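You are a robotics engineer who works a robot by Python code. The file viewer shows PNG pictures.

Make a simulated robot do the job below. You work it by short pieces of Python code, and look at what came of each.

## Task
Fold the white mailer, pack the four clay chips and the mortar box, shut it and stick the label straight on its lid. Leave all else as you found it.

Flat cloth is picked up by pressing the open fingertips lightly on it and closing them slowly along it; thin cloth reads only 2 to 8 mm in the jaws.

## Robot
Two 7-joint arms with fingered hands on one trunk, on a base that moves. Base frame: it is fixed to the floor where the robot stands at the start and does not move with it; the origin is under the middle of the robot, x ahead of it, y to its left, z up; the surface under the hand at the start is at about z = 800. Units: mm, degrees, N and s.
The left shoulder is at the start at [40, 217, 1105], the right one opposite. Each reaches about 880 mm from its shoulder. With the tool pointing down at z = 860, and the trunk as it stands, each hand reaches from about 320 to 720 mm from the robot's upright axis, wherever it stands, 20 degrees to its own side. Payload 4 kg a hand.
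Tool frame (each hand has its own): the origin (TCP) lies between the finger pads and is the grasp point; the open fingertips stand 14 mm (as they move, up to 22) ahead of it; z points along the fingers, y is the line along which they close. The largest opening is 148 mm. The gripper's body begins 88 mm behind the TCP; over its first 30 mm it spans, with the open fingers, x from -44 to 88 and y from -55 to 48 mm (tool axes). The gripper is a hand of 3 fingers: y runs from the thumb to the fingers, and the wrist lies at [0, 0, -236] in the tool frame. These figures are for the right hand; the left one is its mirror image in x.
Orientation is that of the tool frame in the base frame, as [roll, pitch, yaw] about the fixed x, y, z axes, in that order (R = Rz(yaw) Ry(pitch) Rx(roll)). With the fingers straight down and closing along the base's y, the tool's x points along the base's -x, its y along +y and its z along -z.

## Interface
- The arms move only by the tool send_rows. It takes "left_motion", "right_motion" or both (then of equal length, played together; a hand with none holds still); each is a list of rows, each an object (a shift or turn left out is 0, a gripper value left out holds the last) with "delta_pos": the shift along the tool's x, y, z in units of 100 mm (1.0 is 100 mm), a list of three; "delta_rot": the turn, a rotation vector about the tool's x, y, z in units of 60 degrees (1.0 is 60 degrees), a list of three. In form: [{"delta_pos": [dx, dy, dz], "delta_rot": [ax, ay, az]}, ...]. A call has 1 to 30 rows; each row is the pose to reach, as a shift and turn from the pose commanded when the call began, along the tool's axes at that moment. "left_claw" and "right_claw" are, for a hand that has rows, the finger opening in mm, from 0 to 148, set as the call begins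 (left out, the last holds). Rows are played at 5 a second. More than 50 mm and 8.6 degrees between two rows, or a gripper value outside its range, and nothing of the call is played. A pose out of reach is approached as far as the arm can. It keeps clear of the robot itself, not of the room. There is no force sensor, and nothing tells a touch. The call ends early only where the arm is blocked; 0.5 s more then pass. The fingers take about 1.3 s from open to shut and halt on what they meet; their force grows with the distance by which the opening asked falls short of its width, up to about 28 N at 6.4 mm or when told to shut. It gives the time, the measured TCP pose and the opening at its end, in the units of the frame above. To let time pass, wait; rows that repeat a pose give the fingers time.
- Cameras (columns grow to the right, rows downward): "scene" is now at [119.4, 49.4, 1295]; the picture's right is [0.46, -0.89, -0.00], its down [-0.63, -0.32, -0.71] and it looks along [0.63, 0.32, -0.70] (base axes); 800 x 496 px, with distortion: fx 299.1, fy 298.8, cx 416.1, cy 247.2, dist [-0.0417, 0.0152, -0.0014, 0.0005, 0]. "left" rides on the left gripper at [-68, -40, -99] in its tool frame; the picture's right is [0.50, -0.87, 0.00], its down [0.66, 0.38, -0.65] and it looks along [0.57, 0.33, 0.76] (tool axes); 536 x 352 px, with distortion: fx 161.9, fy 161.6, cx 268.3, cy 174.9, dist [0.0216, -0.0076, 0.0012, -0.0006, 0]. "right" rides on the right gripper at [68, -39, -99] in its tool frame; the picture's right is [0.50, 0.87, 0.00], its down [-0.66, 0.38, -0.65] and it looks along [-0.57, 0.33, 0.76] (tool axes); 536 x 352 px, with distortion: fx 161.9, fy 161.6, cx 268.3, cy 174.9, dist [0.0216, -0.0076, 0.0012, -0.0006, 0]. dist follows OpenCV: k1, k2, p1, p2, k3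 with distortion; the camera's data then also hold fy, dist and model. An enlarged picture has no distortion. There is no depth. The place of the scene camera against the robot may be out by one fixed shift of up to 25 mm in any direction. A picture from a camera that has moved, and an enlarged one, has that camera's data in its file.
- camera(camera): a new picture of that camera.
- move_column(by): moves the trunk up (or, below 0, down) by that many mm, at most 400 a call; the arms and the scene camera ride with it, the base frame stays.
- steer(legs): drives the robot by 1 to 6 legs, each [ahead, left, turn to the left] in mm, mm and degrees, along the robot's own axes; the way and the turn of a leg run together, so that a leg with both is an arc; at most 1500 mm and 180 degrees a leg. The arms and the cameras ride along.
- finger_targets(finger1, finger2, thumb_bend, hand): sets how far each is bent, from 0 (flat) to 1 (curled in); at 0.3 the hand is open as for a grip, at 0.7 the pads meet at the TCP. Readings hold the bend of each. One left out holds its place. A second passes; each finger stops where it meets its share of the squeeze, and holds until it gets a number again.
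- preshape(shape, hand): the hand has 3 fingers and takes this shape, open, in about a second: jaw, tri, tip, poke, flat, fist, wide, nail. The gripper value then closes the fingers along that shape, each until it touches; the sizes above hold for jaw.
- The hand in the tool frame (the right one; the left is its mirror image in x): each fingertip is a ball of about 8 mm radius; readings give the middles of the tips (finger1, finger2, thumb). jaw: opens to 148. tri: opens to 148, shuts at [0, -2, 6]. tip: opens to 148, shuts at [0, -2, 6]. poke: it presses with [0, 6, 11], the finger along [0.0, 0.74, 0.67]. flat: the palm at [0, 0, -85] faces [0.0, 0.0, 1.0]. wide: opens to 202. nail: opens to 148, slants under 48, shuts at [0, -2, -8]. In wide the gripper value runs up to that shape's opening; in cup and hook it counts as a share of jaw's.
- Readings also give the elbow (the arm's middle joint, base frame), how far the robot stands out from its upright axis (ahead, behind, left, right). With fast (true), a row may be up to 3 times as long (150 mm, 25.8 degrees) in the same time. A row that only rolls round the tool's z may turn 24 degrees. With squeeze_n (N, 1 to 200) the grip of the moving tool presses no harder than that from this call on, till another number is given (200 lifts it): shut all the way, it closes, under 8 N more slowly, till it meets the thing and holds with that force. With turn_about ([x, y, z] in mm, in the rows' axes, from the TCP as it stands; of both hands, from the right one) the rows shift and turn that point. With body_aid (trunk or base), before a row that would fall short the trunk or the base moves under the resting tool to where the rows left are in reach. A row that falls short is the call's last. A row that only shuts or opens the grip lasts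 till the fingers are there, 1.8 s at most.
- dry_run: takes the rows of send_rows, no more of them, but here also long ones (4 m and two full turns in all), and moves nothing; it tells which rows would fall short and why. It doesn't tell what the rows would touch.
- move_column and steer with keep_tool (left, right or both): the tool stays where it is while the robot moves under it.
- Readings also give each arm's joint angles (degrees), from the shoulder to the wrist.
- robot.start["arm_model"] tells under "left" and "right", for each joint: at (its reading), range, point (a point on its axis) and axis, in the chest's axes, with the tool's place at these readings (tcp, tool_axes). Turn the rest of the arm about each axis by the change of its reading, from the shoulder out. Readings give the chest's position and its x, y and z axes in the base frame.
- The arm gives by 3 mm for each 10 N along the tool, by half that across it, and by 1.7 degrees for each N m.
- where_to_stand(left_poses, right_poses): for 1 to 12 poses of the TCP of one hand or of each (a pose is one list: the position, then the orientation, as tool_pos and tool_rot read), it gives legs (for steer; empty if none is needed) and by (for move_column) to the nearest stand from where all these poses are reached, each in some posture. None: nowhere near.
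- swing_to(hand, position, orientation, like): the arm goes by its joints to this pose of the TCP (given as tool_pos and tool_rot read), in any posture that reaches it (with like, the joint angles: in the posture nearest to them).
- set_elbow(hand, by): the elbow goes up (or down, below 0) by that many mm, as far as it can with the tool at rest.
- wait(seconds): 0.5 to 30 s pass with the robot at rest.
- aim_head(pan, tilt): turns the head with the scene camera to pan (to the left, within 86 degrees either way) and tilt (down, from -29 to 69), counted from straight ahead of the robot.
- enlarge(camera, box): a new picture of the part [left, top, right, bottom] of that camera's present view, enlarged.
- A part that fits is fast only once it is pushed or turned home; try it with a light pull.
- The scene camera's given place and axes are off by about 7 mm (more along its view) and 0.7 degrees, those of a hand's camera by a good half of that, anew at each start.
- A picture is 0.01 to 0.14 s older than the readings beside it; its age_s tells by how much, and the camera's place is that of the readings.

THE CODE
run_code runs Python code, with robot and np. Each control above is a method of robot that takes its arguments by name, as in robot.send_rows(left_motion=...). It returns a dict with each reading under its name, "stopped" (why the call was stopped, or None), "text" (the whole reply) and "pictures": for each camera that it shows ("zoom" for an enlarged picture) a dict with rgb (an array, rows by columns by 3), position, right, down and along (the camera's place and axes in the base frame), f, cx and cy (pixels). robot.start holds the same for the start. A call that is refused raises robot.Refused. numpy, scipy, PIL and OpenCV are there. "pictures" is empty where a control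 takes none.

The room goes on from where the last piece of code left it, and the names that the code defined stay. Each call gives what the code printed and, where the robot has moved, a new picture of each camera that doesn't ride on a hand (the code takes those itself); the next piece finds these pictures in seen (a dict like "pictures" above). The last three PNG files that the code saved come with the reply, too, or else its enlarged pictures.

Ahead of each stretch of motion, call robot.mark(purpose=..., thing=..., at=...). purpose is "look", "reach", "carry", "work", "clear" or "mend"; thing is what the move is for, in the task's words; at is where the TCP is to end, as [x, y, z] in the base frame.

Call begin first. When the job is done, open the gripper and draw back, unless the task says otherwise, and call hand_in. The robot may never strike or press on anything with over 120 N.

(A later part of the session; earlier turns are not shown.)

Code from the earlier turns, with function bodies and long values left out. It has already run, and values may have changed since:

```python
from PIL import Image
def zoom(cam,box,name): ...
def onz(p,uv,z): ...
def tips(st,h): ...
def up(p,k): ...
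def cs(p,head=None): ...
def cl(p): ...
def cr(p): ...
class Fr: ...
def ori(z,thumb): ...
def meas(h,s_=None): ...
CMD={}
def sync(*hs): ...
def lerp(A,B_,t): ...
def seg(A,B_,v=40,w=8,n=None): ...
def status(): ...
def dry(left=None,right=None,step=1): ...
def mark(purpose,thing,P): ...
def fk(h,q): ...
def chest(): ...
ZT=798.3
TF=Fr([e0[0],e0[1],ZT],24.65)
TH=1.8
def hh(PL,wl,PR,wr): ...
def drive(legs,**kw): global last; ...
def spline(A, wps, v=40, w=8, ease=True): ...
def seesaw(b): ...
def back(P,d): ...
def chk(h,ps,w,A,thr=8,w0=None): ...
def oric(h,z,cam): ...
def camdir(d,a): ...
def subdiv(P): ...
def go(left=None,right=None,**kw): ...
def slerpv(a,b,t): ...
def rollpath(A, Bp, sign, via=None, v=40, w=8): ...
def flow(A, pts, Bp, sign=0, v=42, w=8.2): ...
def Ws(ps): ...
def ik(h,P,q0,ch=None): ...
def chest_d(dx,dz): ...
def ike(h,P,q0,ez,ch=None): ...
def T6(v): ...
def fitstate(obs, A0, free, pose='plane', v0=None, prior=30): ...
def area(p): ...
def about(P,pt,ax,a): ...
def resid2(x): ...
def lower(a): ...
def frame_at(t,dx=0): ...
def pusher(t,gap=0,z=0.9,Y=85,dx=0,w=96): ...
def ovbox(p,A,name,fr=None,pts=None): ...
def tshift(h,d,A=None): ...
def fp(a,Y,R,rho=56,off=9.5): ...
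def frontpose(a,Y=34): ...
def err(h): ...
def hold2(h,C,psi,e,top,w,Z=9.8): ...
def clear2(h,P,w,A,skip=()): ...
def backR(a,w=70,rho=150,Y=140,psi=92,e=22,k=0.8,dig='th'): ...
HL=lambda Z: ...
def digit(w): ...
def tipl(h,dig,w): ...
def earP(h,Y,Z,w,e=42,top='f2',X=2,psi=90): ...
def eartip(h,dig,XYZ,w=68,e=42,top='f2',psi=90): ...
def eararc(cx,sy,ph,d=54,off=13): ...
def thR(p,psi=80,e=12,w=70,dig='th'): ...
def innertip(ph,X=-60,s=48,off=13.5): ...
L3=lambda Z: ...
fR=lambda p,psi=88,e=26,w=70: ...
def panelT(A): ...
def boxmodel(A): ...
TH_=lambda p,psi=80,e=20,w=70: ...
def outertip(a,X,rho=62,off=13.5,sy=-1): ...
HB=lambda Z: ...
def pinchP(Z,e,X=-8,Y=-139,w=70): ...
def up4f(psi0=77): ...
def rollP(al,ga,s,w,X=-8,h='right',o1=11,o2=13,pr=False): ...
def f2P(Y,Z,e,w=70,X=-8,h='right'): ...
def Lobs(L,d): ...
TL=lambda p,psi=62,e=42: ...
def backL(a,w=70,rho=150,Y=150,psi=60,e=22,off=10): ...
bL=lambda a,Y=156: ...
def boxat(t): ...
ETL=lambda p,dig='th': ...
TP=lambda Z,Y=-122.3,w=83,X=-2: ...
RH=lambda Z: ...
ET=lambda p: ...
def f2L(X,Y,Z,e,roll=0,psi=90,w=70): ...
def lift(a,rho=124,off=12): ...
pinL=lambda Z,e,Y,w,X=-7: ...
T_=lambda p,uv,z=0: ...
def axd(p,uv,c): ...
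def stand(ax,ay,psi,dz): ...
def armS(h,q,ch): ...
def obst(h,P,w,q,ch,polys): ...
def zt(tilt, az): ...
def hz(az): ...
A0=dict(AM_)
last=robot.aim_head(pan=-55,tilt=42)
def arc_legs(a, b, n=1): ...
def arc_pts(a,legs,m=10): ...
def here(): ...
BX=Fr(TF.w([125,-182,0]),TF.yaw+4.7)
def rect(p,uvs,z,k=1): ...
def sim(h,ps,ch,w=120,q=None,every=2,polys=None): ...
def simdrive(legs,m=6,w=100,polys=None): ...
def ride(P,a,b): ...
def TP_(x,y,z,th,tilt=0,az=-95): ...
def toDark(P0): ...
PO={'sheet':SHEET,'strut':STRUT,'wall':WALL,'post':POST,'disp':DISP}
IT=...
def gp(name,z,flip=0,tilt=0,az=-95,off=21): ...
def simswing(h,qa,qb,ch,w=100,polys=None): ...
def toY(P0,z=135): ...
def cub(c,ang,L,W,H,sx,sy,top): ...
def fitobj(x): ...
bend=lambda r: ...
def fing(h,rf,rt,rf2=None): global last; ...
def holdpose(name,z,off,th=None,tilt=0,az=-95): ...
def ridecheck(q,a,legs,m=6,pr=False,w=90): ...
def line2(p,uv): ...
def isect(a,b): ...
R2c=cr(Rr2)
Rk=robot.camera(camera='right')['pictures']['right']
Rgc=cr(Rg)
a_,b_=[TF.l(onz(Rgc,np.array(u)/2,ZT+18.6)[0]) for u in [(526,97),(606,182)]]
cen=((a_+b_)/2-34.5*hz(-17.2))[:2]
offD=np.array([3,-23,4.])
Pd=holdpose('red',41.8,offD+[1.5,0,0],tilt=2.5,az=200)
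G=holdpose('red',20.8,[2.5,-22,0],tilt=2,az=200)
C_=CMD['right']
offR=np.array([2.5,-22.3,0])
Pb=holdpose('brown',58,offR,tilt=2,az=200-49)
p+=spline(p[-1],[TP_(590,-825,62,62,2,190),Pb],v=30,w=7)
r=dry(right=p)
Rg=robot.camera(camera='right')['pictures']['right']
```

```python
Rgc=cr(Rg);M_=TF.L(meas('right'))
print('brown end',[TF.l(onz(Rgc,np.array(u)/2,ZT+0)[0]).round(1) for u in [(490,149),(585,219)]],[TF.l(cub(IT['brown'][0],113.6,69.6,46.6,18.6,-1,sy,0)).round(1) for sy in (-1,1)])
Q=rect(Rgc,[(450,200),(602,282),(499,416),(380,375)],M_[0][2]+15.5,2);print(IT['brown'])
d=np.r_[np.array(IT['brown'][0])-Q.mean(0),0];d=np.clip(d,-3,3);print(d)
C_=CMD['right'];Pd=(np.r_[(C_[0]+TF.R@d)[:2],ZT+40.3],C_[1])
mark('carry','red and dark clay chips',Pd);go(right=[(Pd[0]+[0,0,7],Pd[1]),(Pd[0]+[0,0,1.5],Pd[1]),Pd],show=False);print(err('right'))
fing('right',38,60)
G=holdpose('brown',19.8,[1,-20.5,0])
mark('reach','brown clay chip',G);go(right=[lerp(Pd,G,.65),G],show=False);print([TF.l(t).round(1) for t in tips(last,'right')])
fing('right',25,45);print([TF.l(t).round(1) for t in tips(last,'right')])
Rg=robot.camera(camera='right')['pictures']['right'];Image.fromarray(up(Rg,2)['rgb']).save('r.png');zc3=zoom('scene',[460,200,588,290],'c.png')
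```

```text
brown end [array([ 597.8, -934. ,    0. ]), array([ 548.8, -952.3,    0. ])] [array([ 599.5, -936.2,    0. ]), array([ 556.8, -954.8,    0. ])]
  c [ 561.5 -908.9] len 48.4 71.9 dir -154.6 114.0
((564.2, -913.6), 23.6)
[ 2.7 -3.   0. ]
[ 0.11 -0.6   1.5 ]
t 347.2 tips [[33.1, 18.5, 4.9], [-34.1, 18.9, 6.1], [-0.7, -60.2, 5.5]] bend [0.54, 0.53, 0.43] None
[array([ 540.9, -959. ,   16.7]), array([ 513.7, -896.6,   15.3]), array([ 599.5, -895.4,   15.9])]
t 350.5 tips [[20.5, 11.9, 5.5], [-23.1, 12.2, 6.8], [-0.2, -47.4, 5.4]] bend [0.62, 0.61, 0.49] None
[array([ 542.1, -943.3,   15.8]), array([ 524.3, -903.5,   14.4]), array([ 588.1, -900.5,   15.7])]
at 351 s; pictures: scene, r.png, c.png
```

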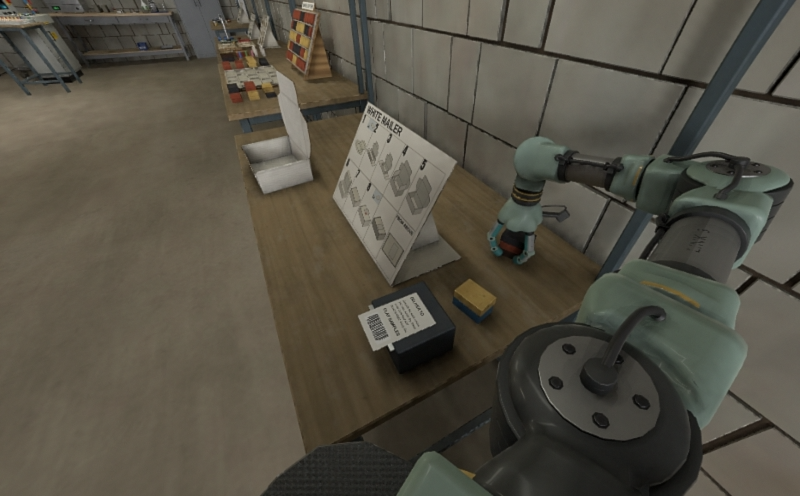

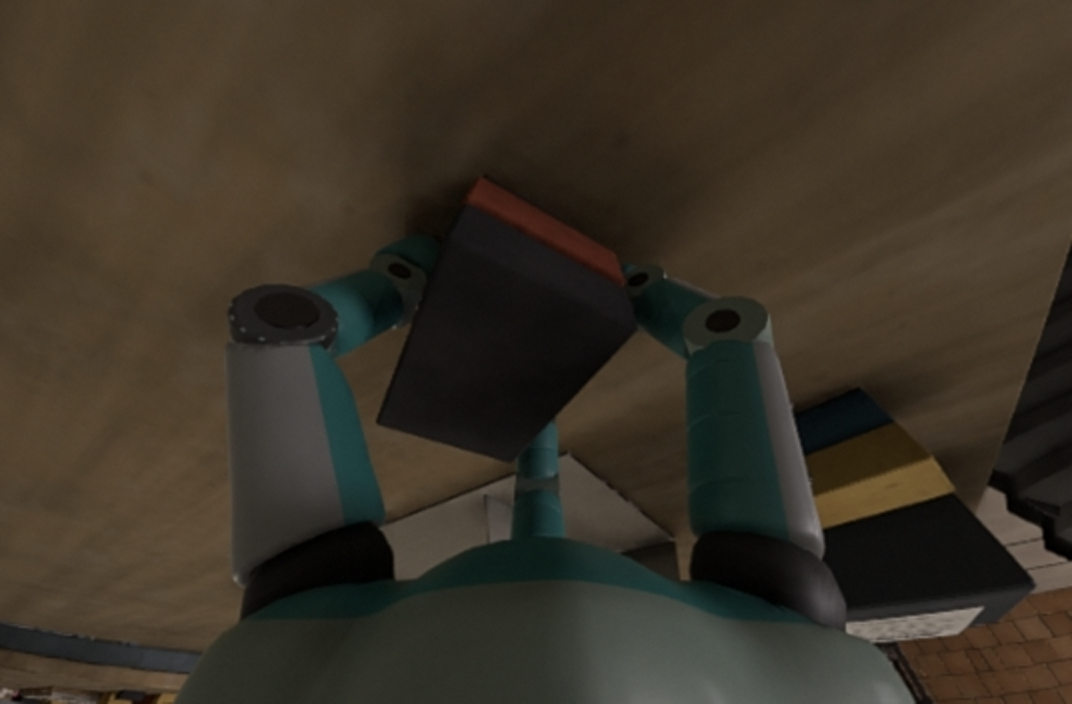

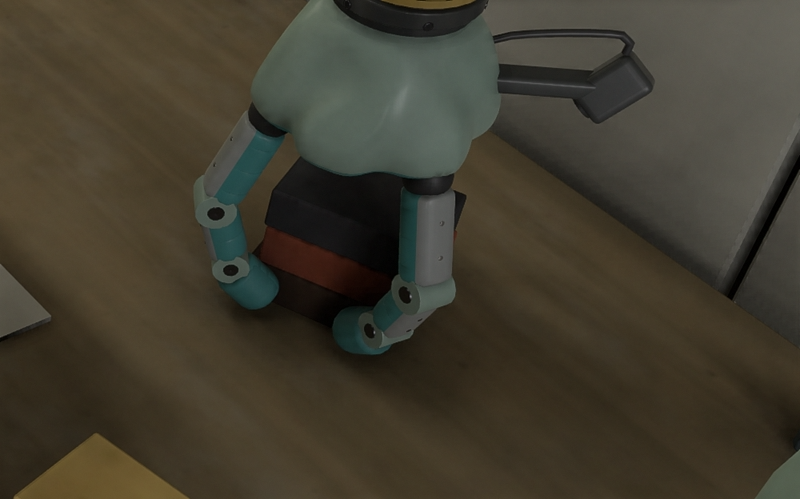

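```python
H=here();M=(25,-1400,55)
def RFr(x): return Fr(TF.w([x[0],x[1],0]),TF.yaw+x[2])
def RP_(x,a,l,z,th,tilt=0,az=180): return RFr(x).W((np.array([a,l,z],float),ori(zt(tilt,az),hz(th))))
C_=CMD['right'];PRc=RP_(H,290,-350,135,-55)
pR=[(C_[0]+[0,0,8],C_[1]),(C_[0]+[0,0,24],C_[1])];pR+=spline(pR[-1],[TP_(515,-960,105,30),TP_(400,-1015,135,45),PRc],v=32,w=6)
qR=sim('right',pR,chest(),w=70,every=3);print(TF.l(PRc[0]).round())
PLm=gp('mortar',125,off=20.5);PLs=ride(PLm,M,H);print(RFr(H).l(PLs[0]).round())
pL=spline(CMD['left'],[PLs],v=32,w=6.5);qL=sim('left',pL,chest(),w=100,every=4)
sim('left',seg(PLm,gp('mortar',21,off=20.5)),stand(*M,0),w=80,q=qL,every=2)
best={}
for x in arc_pts(H,arc_legs(H,M),10):
    ch=stand(*x,0)
    for h,q in (('left',qL),('right',qR)):
        a,b,_=fk(h,q);oo,J=obst(h,(ch[0]+ch[1]@a,ch[1]@b),100,q,ch,PO)
        for k,v in oo.items():
            if (h,k) not in best or v[1]<best[h,k][1]: best[h,k]=v
print({k:v for k,v in best.items() if v[1]<120});print(hh(BX.L(PLs),100,BX.L(PRc),80));dry(left=pL,right=pR)
```

```text
0 [ 545. -921.   28.] [ 83. 108. -94.  93. 120. -96. -74.] 0.0 elb [  566. -1195.   312.]
   3 [ 525. -950.   94.] [  80.  113.  -80.  103.  129. -109.  -68.] 0.0 elb [  570. -1225.   330.]
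   6 [ 456. -999.  128.] [  76.  118.  -71.  121.  136. -113.  -61.] 0.0 elb [  571. -1253.   348.]
   9 [  366. -1017.   135.] [  72.  112.  -62.  136.  139. -113.  -49.] 0.0 elb [  566. -1211.   351.]
   12 [  274. -1008.   135.] [  69.   93.  -52.  141.  146. -124.  -27.] 0.0 elb [  532. -1103.   318.]
   14 [ 215. -989.  135.] [  74.   78.  -56.  139.  151. -133.  -15.] 0.0 elb [  481. -1030.   293.]
right 15 maxerr 0.0 {'sheet': ('thp', 74, 11), 'strut': ('f2p', 112, 0), 'wall': ('cam', 93, 0), 'post': ('fore1', 30, 0), 'disp': ('f2T', 36, 11)}
[ 215. -989.  135.]
[508. -42. 125.]
   0 [ -349. -1131.   210.] [  97.   48.  -71.  116. -126.  137.   56.] 0.0 elb [ -523. -1335.   348.]
   4 [ -285. -1063.   182.] [  95.   34.  -76.  109. -126.  130.   40.] 0.0 elb [ -481. -1254.   343.]
   8 [-221. -995.  153.] [  95.   20.  -82.   97. -126.  122.   20.] 0.0 elb [ -421. -1187.   342.]
   12 [-157. -927.  125.] [  95.    5.  -87.   78. -124.  115.   -7.] 0.0 elb [ -342. -1135.   339.]
left 13 maxerr 0.0 {'sheet': ('f2T', 382, 12), 'strut': ('palm', 488, 12), 'wall': ('f2p', 826, 12), 'post': ('f2p', 764, 12), 'disp': ('f2m', 272, 12)}
   0 [  351. -1008.    90.] [  91.    5.  -88.   79. -126.  113.   -4.] 0.0 elb [  79. -944.  315.]
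   2 [  351. -1008.    21.] [  84.    5.  -90.   78. -130.  107.   -2.] 0.0 elb [  79. -946.  268.]
left 3 maxerr 0.0 {'sheet': ('cam', 27, 0), 'strut': ('cam', 109, 1), 'wall': ('thp', 302, 0), 'post': ('thp', 244, 0), 'disp': ('f1m', 18, 1)}
{('left', 'sheet'): ('cam', 26), ('left', 'strut'): ('cam', 91), ('left', 'disp'): ('f2T', 28), ('right', 'sheet'): ('thm', 79), ('right', 'wall'): ('upper', 56), ('right', 'post'): ('upper', 57), ('right', 'disp'): ('f1T', 38)}
('f2p', 'f2p', 239.2)
every row is in reach
left fingertips at the last pose, as now bent (base frame): [[304.0, -445.0, 917.0], [379.0, -433.0, 917.0], [331.0, -375.0, 917.0]]
right fingertips at the last pose, as now bent (base frame): [[723.0, -330.0, 928.0], [679.0, -326.0, 927.0], [707.0, -269.0, 927.0]]
at 351 s; pictures: scene
```

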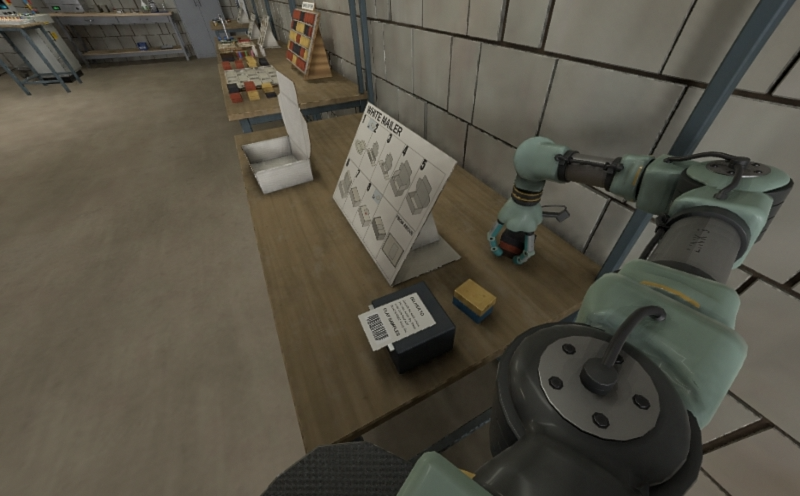

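```python
print('plate corner',T_(R2c,(472/2,392/2),2),T_(cr(Rk),(303/2,88/2),2),T_(cr(Rg),(568/2,453/2),2))
PLm=gp('mortar',128,off=20.5);PLm=(PLm[0]+TF.R@[3,-25,0],PLm[1]);PLs=ride(PLm,M,H)
pL=spline(CMD['left'],[PLs],v=28,w=6.5)
mark('carry','stack of three clay chips',PRc);go(left=pL,right=pR,show=False);print(last['right_fingertips'])
Rg=robot.camera(camera='right')['pictures']['right'];Image.fromarray(up(Rg,2)['rgb']).save('r.png')
legs=arc_legs(here(),M);simdrive(legs,10)
```

```text
plate corner [ 435. -869.    2.] [ 434. -449.    2.] [ 437. -867.    2.]
[[20.5, 11.2, 4.7], [-20.9, 11.3, 5.4], [0.6, -49.2, 7.1]]
{('left', 'sheet'): ('cam', 54), ('left', 'strut'): ('cam', 119), ('left', 'disp'): ('f2T', 33), ('right', 'sheet'): ('fore1', 83), ('right', 'wall'): ('upper', 56), ('right', 'post'): ('upper', 57), ('right', 'disp'): ('f1T', 39), 'table': ('', 297)}
at 355 s; pictures: scene, r.png
```

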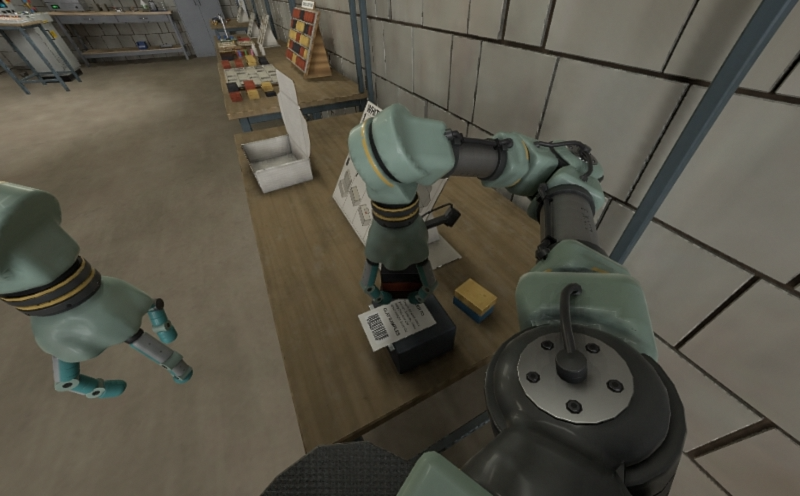

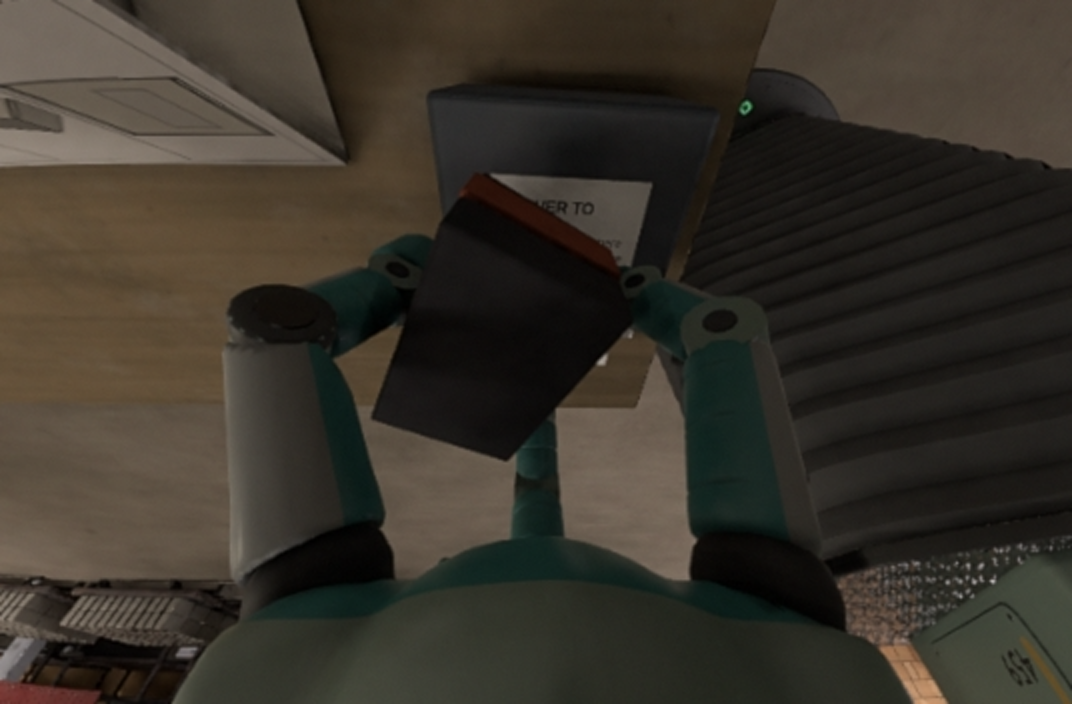

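```python
mark('reach','mortar box with the yellow chip',PLm)
drive(legs);sync();last=robot.aim_head(pan=0,tilt=50)
fing('left',37,60)
print(TF.l(meas('left')[0]).round(1),last['right_fingertips'])
Lg=robot.camera(camera='left')['pictures']['left'];Image.fromarray(up(Lg,2)['rgb']).save('l.png');zm=zoom('left',[200,60,330,170],'a.png')
```

```text
t 358.4 robot [   25.  -1401.4     0. ] 54.25
t 360.9 tips [[-33.2, 18.6, 6.2], [32.5, 18.4, 6.5], [0.3, -59.3, 5.7]] bend [0.54, 0.54, 0.43] None
[  357.  -1035.2   128.3] [[20.5, 11.2, 4.7], [-20.9, 11.3, 5.4], [0.6, -49.2, 7.1]]
at 361 s; pictures: scene, l.png, a.png
```

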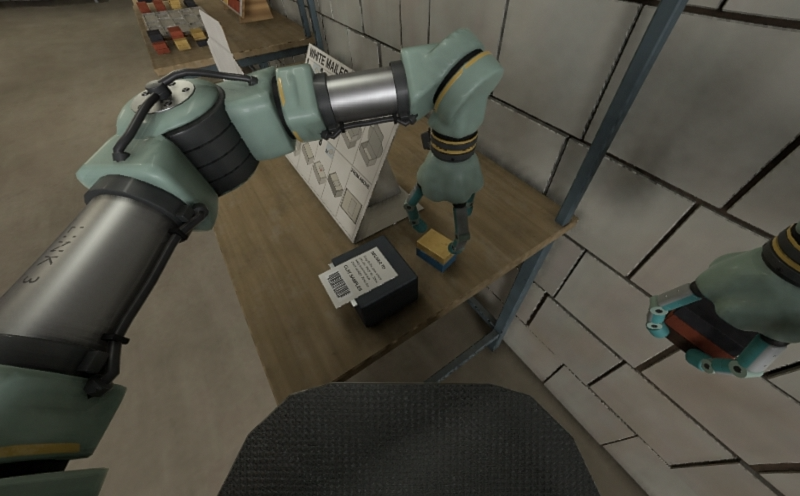

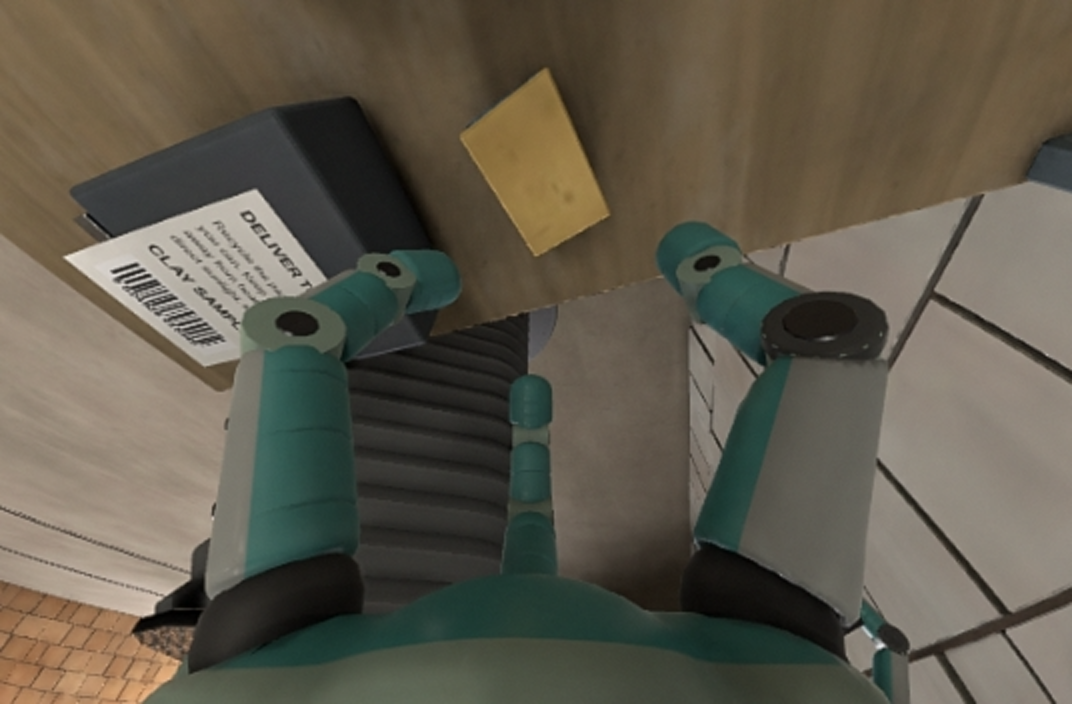

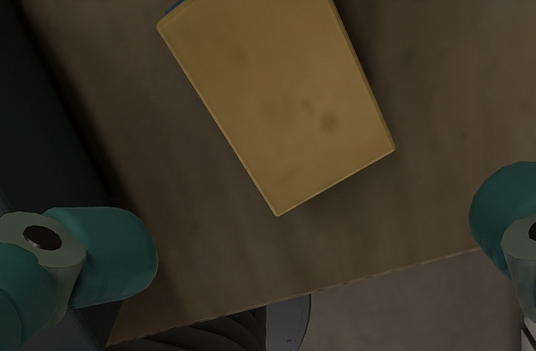

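```python
Lgc=cl(Lg);Q=rect(Lgc,[(459,135),(547,67),(611,214),(535,257)],43.5,2)
zL2=zoom('left',[20,40,230,200],'b.png');zL2c=cl(zL2);Lg_label=Lgc
c=Q.mean(0)-2*hz(13.1)[:2];print(c,IT['mortar']);IT['mortar']=(tuple((c*2+np.array(IT['mortar'][0]))/3),13.1)
G=gp('mortar',22,off=20.5)
p=spline(CMD['left'],[gp('mortar',72,off=20.5),gp('mortar',34,off=20.5)],v=32)+[gp('mortar',25,off=20.5),G]
sim('left',p,chest(),w=80,every=0);r=dry(left=p);assert 'every row is in reach' in r['text']
mark('reach','mortar box with the yellow chip',G);go(left=p,show=False,squeeze_n=20);print([TF.l(t).round(1) for t in tips(last,'left')])
fing('left',23,43);print([TF.l(t).round(1) for t in tips(last,'left')])
Lg=robot.camera(camera='left')['pictures']['left'];Image.fromarray(up(Lg,2)['rgb']).save('l.png');zc3=zoom('scene',[380,195,508,285],'c.png')
```

```text
c [  370.3 -1003.5] len 47.8 70.0 dir 13.3 -76.4
[  368.34 -1003.95] ((371, -1003), 13.1)
left 6 maxerr 0.0 {'sheet': ('cam', 30, 1), 'strut': ('cam', 110, 2), 'wall': ('thp', 300, 0), 'post': ('thp', 239, 0), 'disp': ('f1p', 14, 3)}
every row is in reach
left fingertips at the last pose, as now bent (base frame): [[799.0, -264.0, 814.0], [839.0, -316.0, 814.0], [881.0, -242.0, 814.0]]
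[array([ 325.9, -981. ,   15.1]), array([  341.3, -1044.9,    14.8]), array([ 409.4, -995. ,   14.9])]
t 364.5 tips [[-19.1, 10.7, 5.8], [20.2, 11.4, 6.5], [-0.1, -44.5, 6.7]] bend [0.63, 0.61, 0.5] None
[array([ 336.7, -993.1,   15.4]), array([  345.1, -1031.5,    14.7]), array([ 394.8, -998.8,   14.5])]
at 365 s; pictures: scene, b.png, l.png, c.png
```

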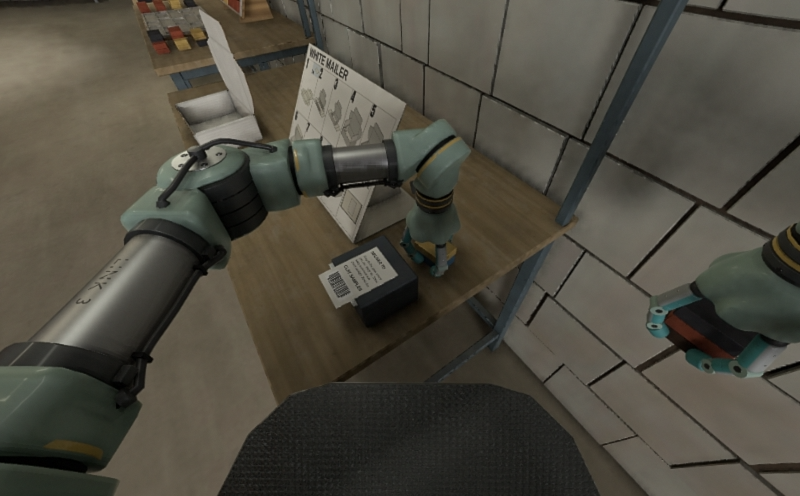

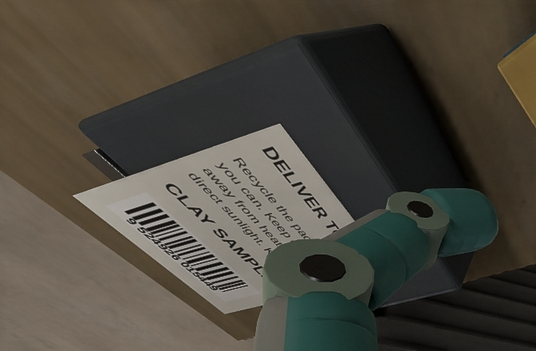

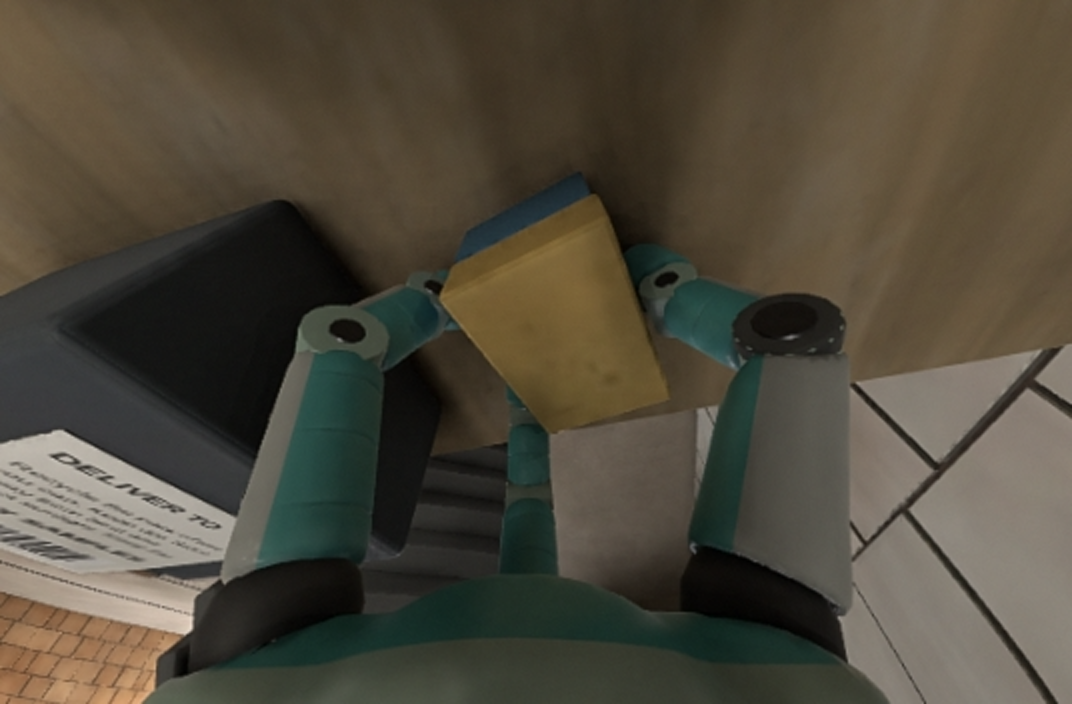

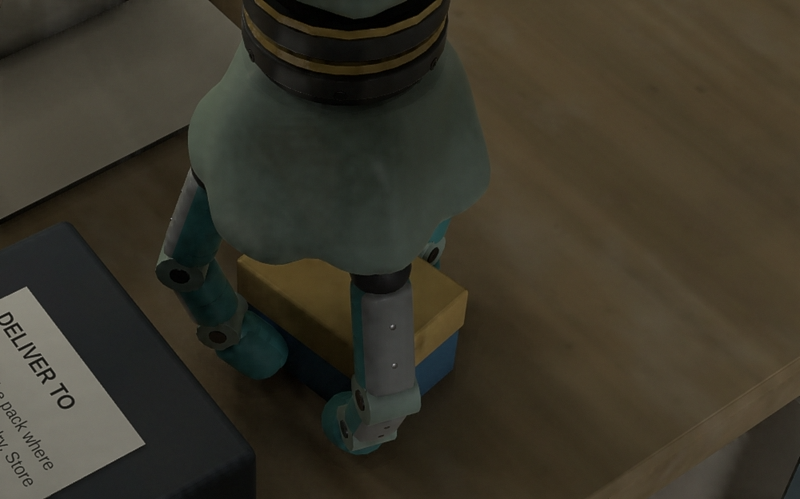

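```python
H=here();C_=CMD['left'];PLc=RP_(H,462,45,140,0)
p=[(C_[0]+[0,0,8],C_[1]),(C_[0]+TF.R@[2,-3,26],C_[1])];p+=spline(p[-1],[TP_(352,-1030,105,20),TP_(325,-1025,136,34),PLc],v=32,w=6)
sim('left',p,chest(),w=70,every=0);r=dry(left=p);assert 'every row is in reach' in r['text']
mark('carry','mortar box with the yellow chip',PLc);go(left=p,show=False);print(last['left_fingertips'])
Lg=robot.camera(camera='left')['pictures']['left'];Image.fromarray(up(Lg,2)['rgb']).save('l.png')
bm=boxmodel(A0);POB={**PO,**{k:TF.l(BX.w(bm[k])) for k in ('lid','tuck','dL','dR','sR','sL','F')}}
Bs=tuple(np.r_[TF.l(BX.w([-505,0,0]))[:2],4.7]);print(Bs)
for mid in [(-400,-1250,22),(-380,-1200,15)]:
    legs=arc_legs(H,mid)+arc_legs(mid,Bs);print(legs);simdrive(legs,12,w=70,polys=POB)
```

```text
left 10 maxerr 0.0 {'sheet': ('cam', 38, 1), 'strut': ('cam', 110, 0), 'wall': ('thp', 302, 2), 'post': ('thp', 241, 2), 'disp': ('f1p', 16, 0)}
every row is in reach
left fingertips at the last pose, as now bent (base frame): [[727.0, -316.0, 932.0], [765.0, -325.0, 932.0], [756.0, -265.0, 932.0]]
[[-18.5, 9.7, 6.1], [20.2, 11.4, 6.5], [-0.1, -44.5, 6.7]]
(np.float64(-378.3018803431085), np.float64(-223.37894685817068), np.float64(4.7))
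[[-244.06747444797318, 386.5878080278318, -32.25000000000001], [259.14074624513324, 997.6548471639632, -17.3]]
{('left', 'sheet'): ('thp', 84), ('left', 'disp'): ('f1T', 44), ('left', 'lid'): ('thp', 63), ('left', 'tuck'): ('cam', 78), ('left', 'dL'): ('cam', 80), ('left', 'dR'): ('thp', 107), ('left', 'sR'): ('thT', 59), ('left', 'sL'): ('f1T', 63), ('left', 'F'): ('f1T', 55), ('right', 'wall'): ('upper', 98), 'table': ('', 295)}
[[-223.1696498540906, 403.7172965801758, -39.25000000000001], [168.9704638301652, 963.2306745726115, -10.3]]
{('left', 'sheet'): ('thp', 84), ('left', 'disp'): ('f1T', 44), ('left', 'lid'): ('thp', 63), ('left', 'tuck'): ('cam', 78), ('left', 'dL'): ('cam', 80), ('left', 'dR'): ('thp', 92), ('left', 'sR'): ('thT', 58), ('left', 'sL'): ('f1T', 63), ('left', 'F'): ('f1T', 55), ('right', 'wall'): ('upper', 98), 'table': ('', 289)}
at 367 s; pictures: scene, l.png
```

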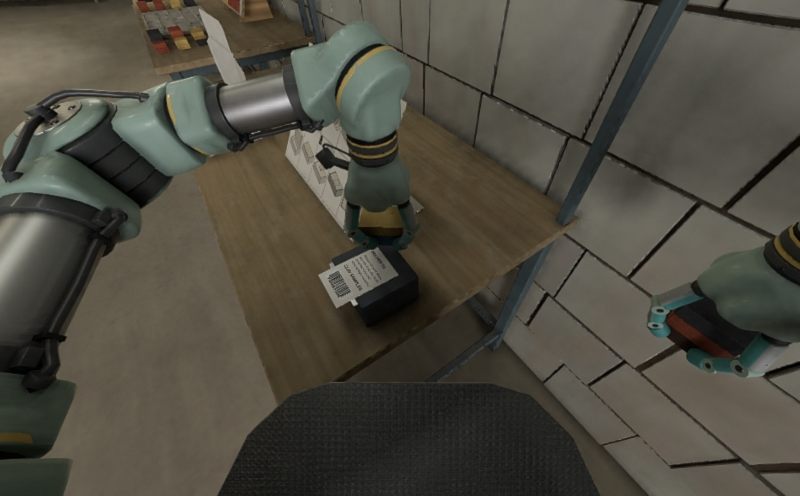

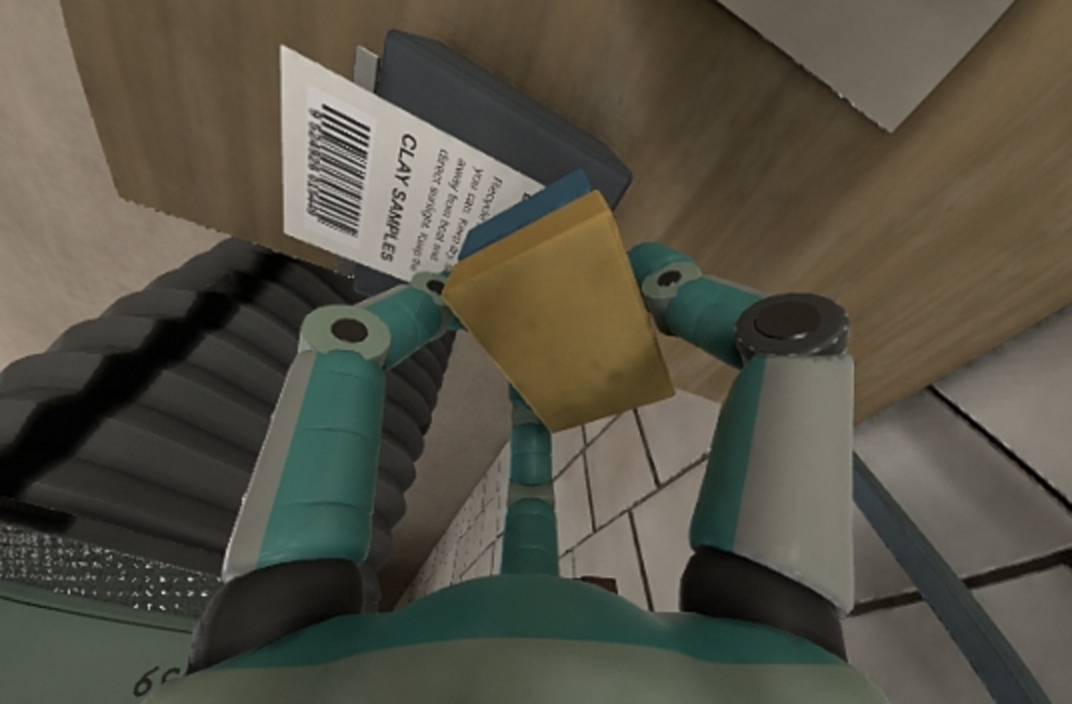

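```python
Llab2=cl(Lg);Llab2z=cl(zoom('left',[125,5,300,160],'a.png'));Slab=zoom('scene',[300,225,428,335],'b.png');Slab_head=last['robot x, y, heading'][2]
Bs=tuple(np.r_[TF.l(BX.w([-555,0,0]))[:2],4.7]);mid=(-420,-1250,22)
legs=arc_legs(H,mid)+arc_legs(mid,Bs);simdrive(legs,12,w=70,polys=POB)
mark('carry','clay chips and mortar box',BX.w([-93,45,140]))
drive(legs);sync();status();print(last['left_fingertips'],last['right_fingertips'])
zb=zoom('scene',[300,50,540,300],'c.png')
```

```text
{('left', 'sheet'): ('thp', 84), ('left', 'disp'): ('f1T', 44), ('left', 'lid'): ('thp', 113), ('left', 'tuck'): ('thp', 123), ('left', 'dL'): ('cam', 129), ('left', 'sR'): ('thT', 60), ('left', 'sL'): ('f1T', 74), ('left', 'F'): ('thT', 56), ('right', 'wall'): ('upper', 98), 'table': ('', 296)}
t 375.1 robot [-432.2 -219.1    0. ] 4.75
left box [-94.8  49.2 139.4] err [0. 0. 0.] rot err 0.0 open 44.1 q [  94.   20.  -81.  102. -128.  123.   40.] elb [-165.  318.  326.]
right box [-265.7 -344.7  134.3] err [0. 0. 0.] rot err 0.0 open 46.8 q [  70.   78.  -50.  140.  155. -136.  -11.] elb [-420. -564.  286.]
[[-18.5, 9.7, 6.1], [20.3, 10.9, 5.1], [-0.1, -44.5, 6.7]] [[20.5, 11.2, 4.7], [-20.9, 11.3, 5.4], [0.6, -49.2, 7.1]]
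at 375 s; pictures: scene, a.png, b.png, c.png
```

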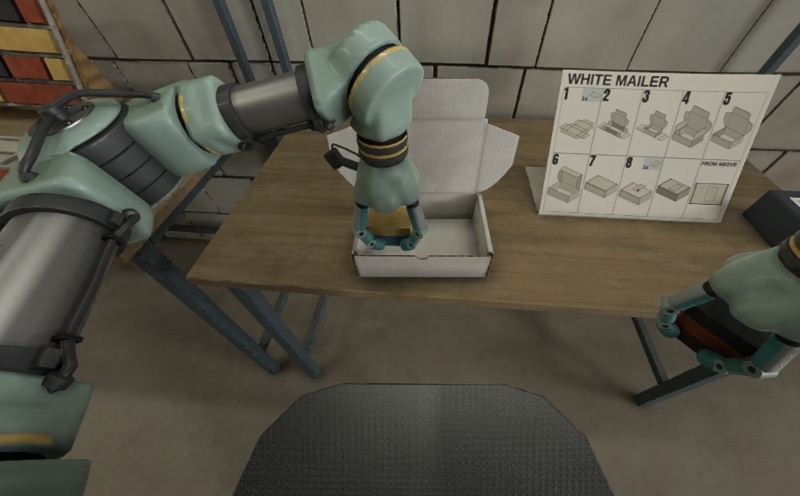

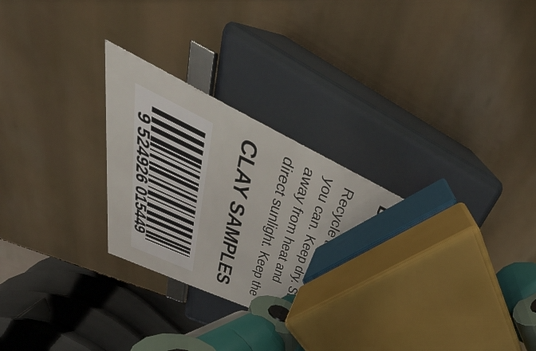

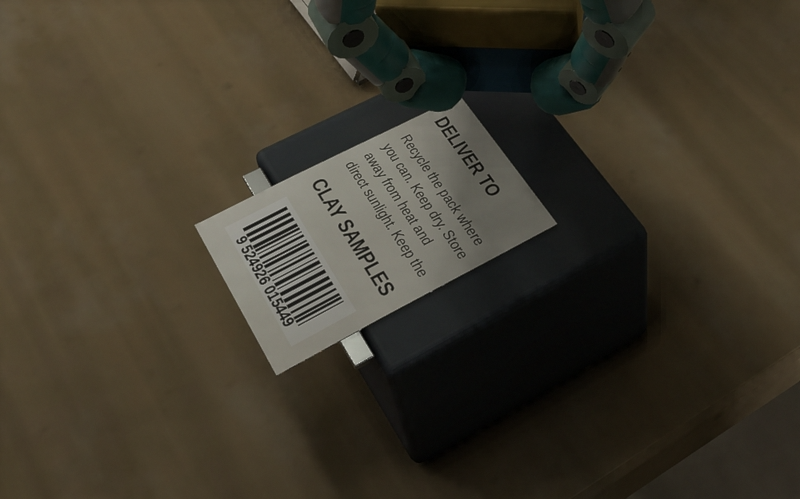

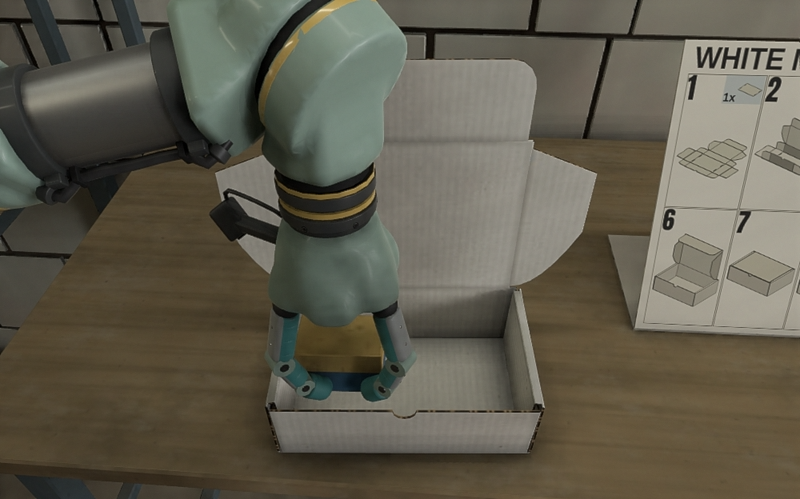

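```python
zbc=cs(zb);Lb=cl(robot.camera(camera='left')['pictures']['left']);Rb=cr(robot.camera(camera='right')['pictures']['right'])
ovbox(zbc,A0,'a.png');ovbox(up(Lb,2),A0,'b.png');Image.fromarray(up(Rb,2)['rgb']).save('c.png')
print({k:v.round(1).tolist() for k,v in boxmodel({**A0,'B':0,'lid':0}).items() if k in('lid','dL','tuck','B')})
```

```text
{'B': [[81.3, -122.5, 0.9], [154.3, -122.5, 0.9], [154.3, 122.5, 0.9], [81.3, 122.5, 0.9]], 'lid': [[154.3, -115.0, 0.9], [315.0, -115.0, 0.9], [315.0, 115.0, 0.9], [154.3, 115.0, 0.9]], 'tuck': [[315.0, -111.0, 0.9], [366.0, -111.0, 0.9], [379.0, -105.0, 0.9], [384.0, -92.0, 0.9], [384.0, 92.0, 0.9], [379.0, 105.0, 0.9], [366.0, 111.0, 0.9], [315.0, 111.0, 0.9]], 'dL': [[157.0, 115.0, 0.9], [160.0, 128.0, 0.9], [170.0, 143.0, 0.9], [190.0, 160.0, 0.9], [226.0, 179.5, 0.9], [286.5, 179.5, 0.9], [309.0, 115.0, 0.9]]}
at 375 s; pictures: a.png, b.png, c.png
```

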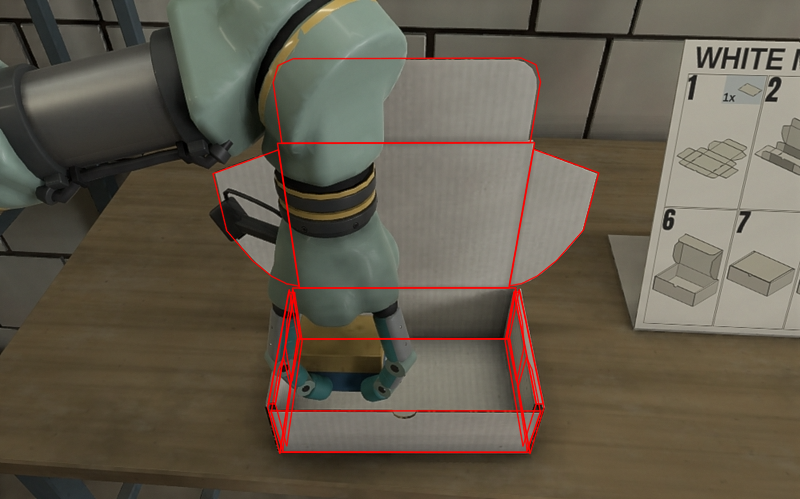

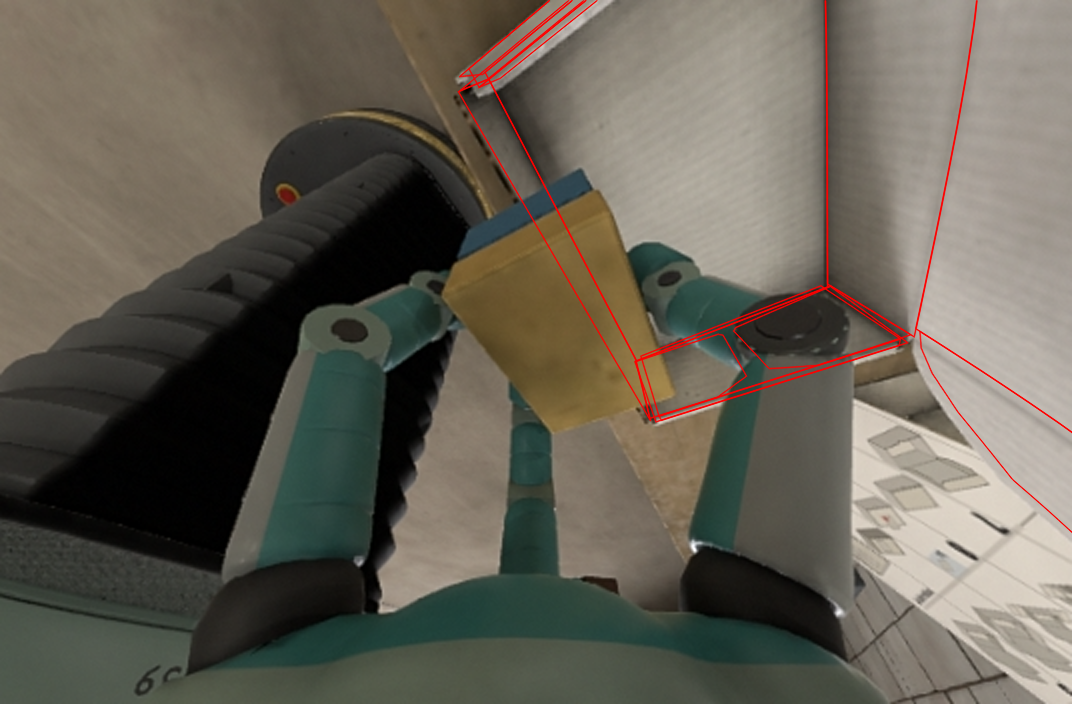

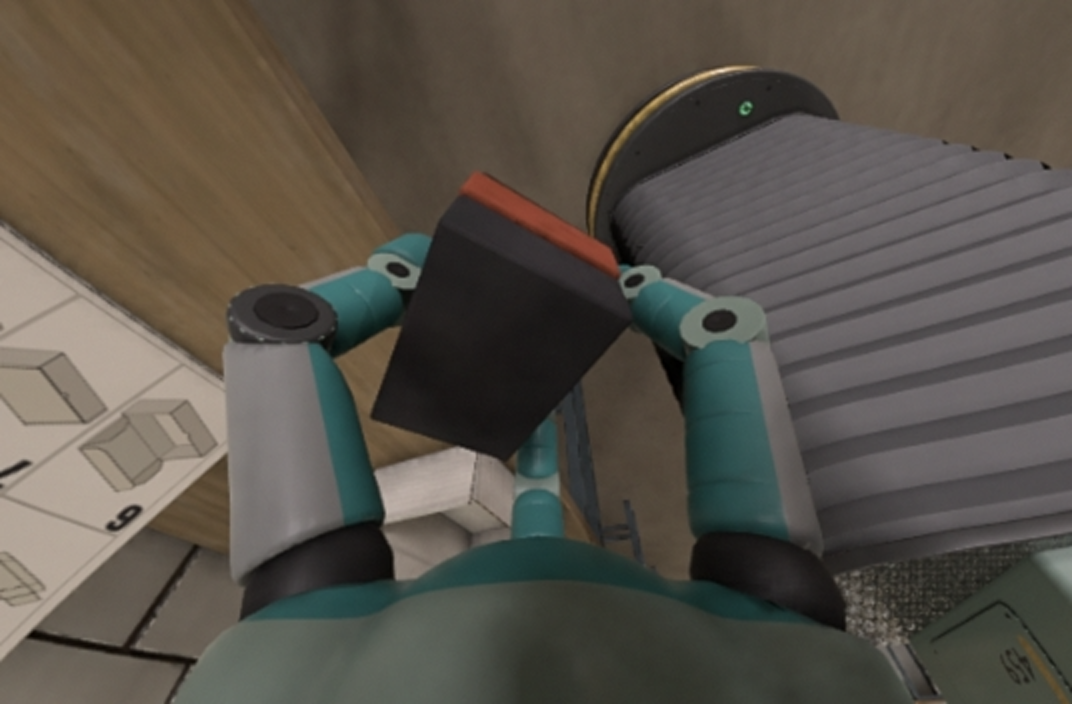

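```python
BX=Fr(BX.w([-1.5,-1.5,0]),BX.yaw)
def BP_(x,y,z,th,tilt=0,az=180): return BX.W((np.array([x,y,z],float),ori(zt(tilt,az),hz(th))))
Pd=BP_(-17,46,24.3,0)
p=spline(CMD['left'],[BP_(-32,46,124,0),BP_(-17,46,90,0),BP_(-17,46,40,0)],v=30)+[BP_(-17,46,29,0),Pd]
chk('left',p,66,A0,thr=25);r=dry(left=p);assert 'every row is in reach' in r['text']
mark('carry','mortar box with the yellow chip',Pd);go(left=p,show=False);print(err('left'))
mark('clear','mortar box with the yellow chip',Pd);fing('left',33,54)
Lg=robot.camera(camera='left')['pictures']['left'];ovbox(up(cl(Lg),2),A0,'l.png')
```

```text
left 8 rows {'FL': ('f1p', 10.6, 6), 'oL': ('f1p', 13.8, 6), 'sL': ('f1p', 7.5, 6), 'iL': ('f1p', 7.5, 6), 'base': ('f1T', 8.5, 7), 'table': ('f1T', 10.3, 7)}
every row is in reach
left fingertips at the last pose, as now bent (base frame): [[228.0, 421.0, 817.0], [247.0, 386.0, 816.0], [286.0, 431.0, 816.0]]
[1.33 0.84 0.2 ]
t 378.1 tips [[-28.8, 17.1, 6.3], [29.1, 16.9, 6.4], [-0.4, -54.7, 6.4]] bend [0.56, 0.56, 0.45] None
at 378 s; pictures: scene, l.png
```

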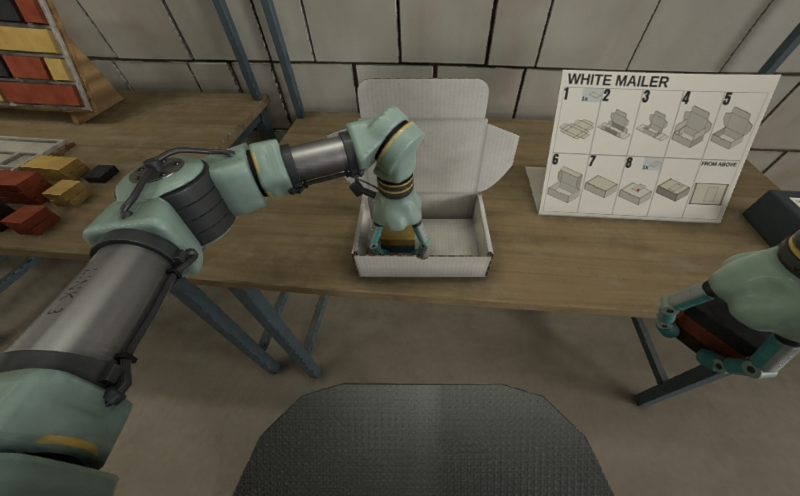

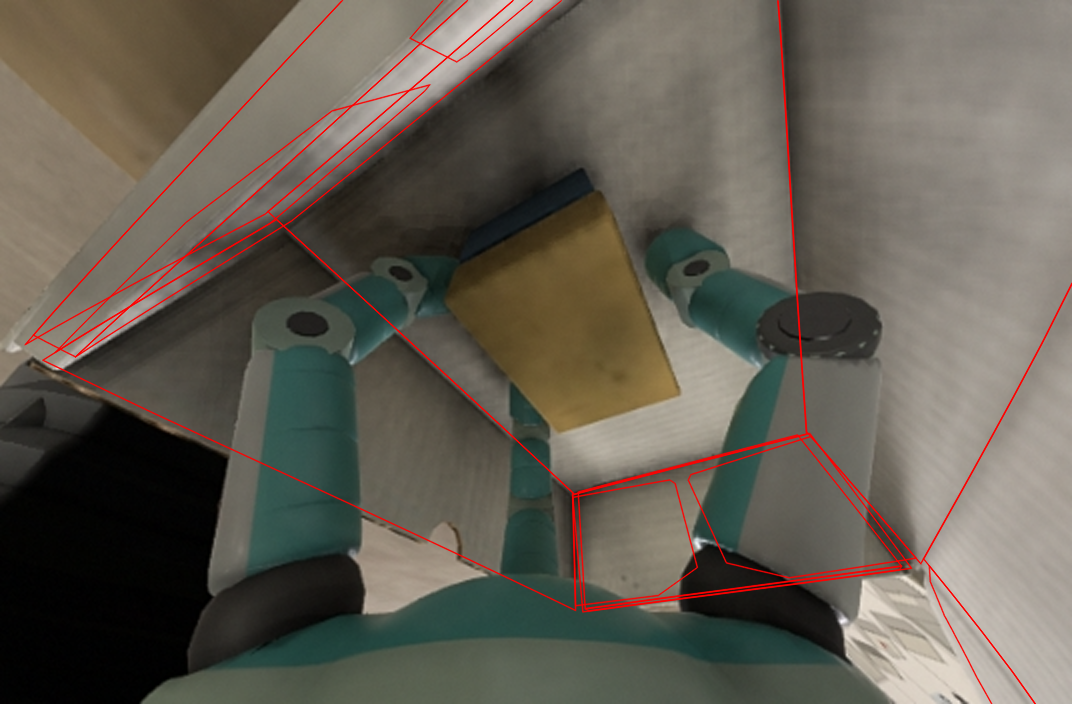

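```python
print(TH); print([digit(w).round(1).tolist() for w in (0,30,64,100,148)])
try: print(PAN if 'PAN' in globals() else '')
except Exception as e: print(e)
```

```text
1.8
[[[36.0, -91.0], [39.0, -38.0], [20.0, -10.0], [7.0, 6.0]], [[36.0, -90.9], [51.9, -40.7], [35.7, -10.5], [22.5, 6.0]], [[36.0, -90.9], [62.0, -43.3], [51.0, -11.6], [39.9, 6.0]], [[36.0, -91.2], [67.3, -45.6], [64.3, -13.3], [58.1, 6.0]], [[36.0, -92.0], [66.0, -48.0], [77.5, -16.5], [82.0, 6.0]]]
at 378 s; pictures: none, as the robot has not moved
```

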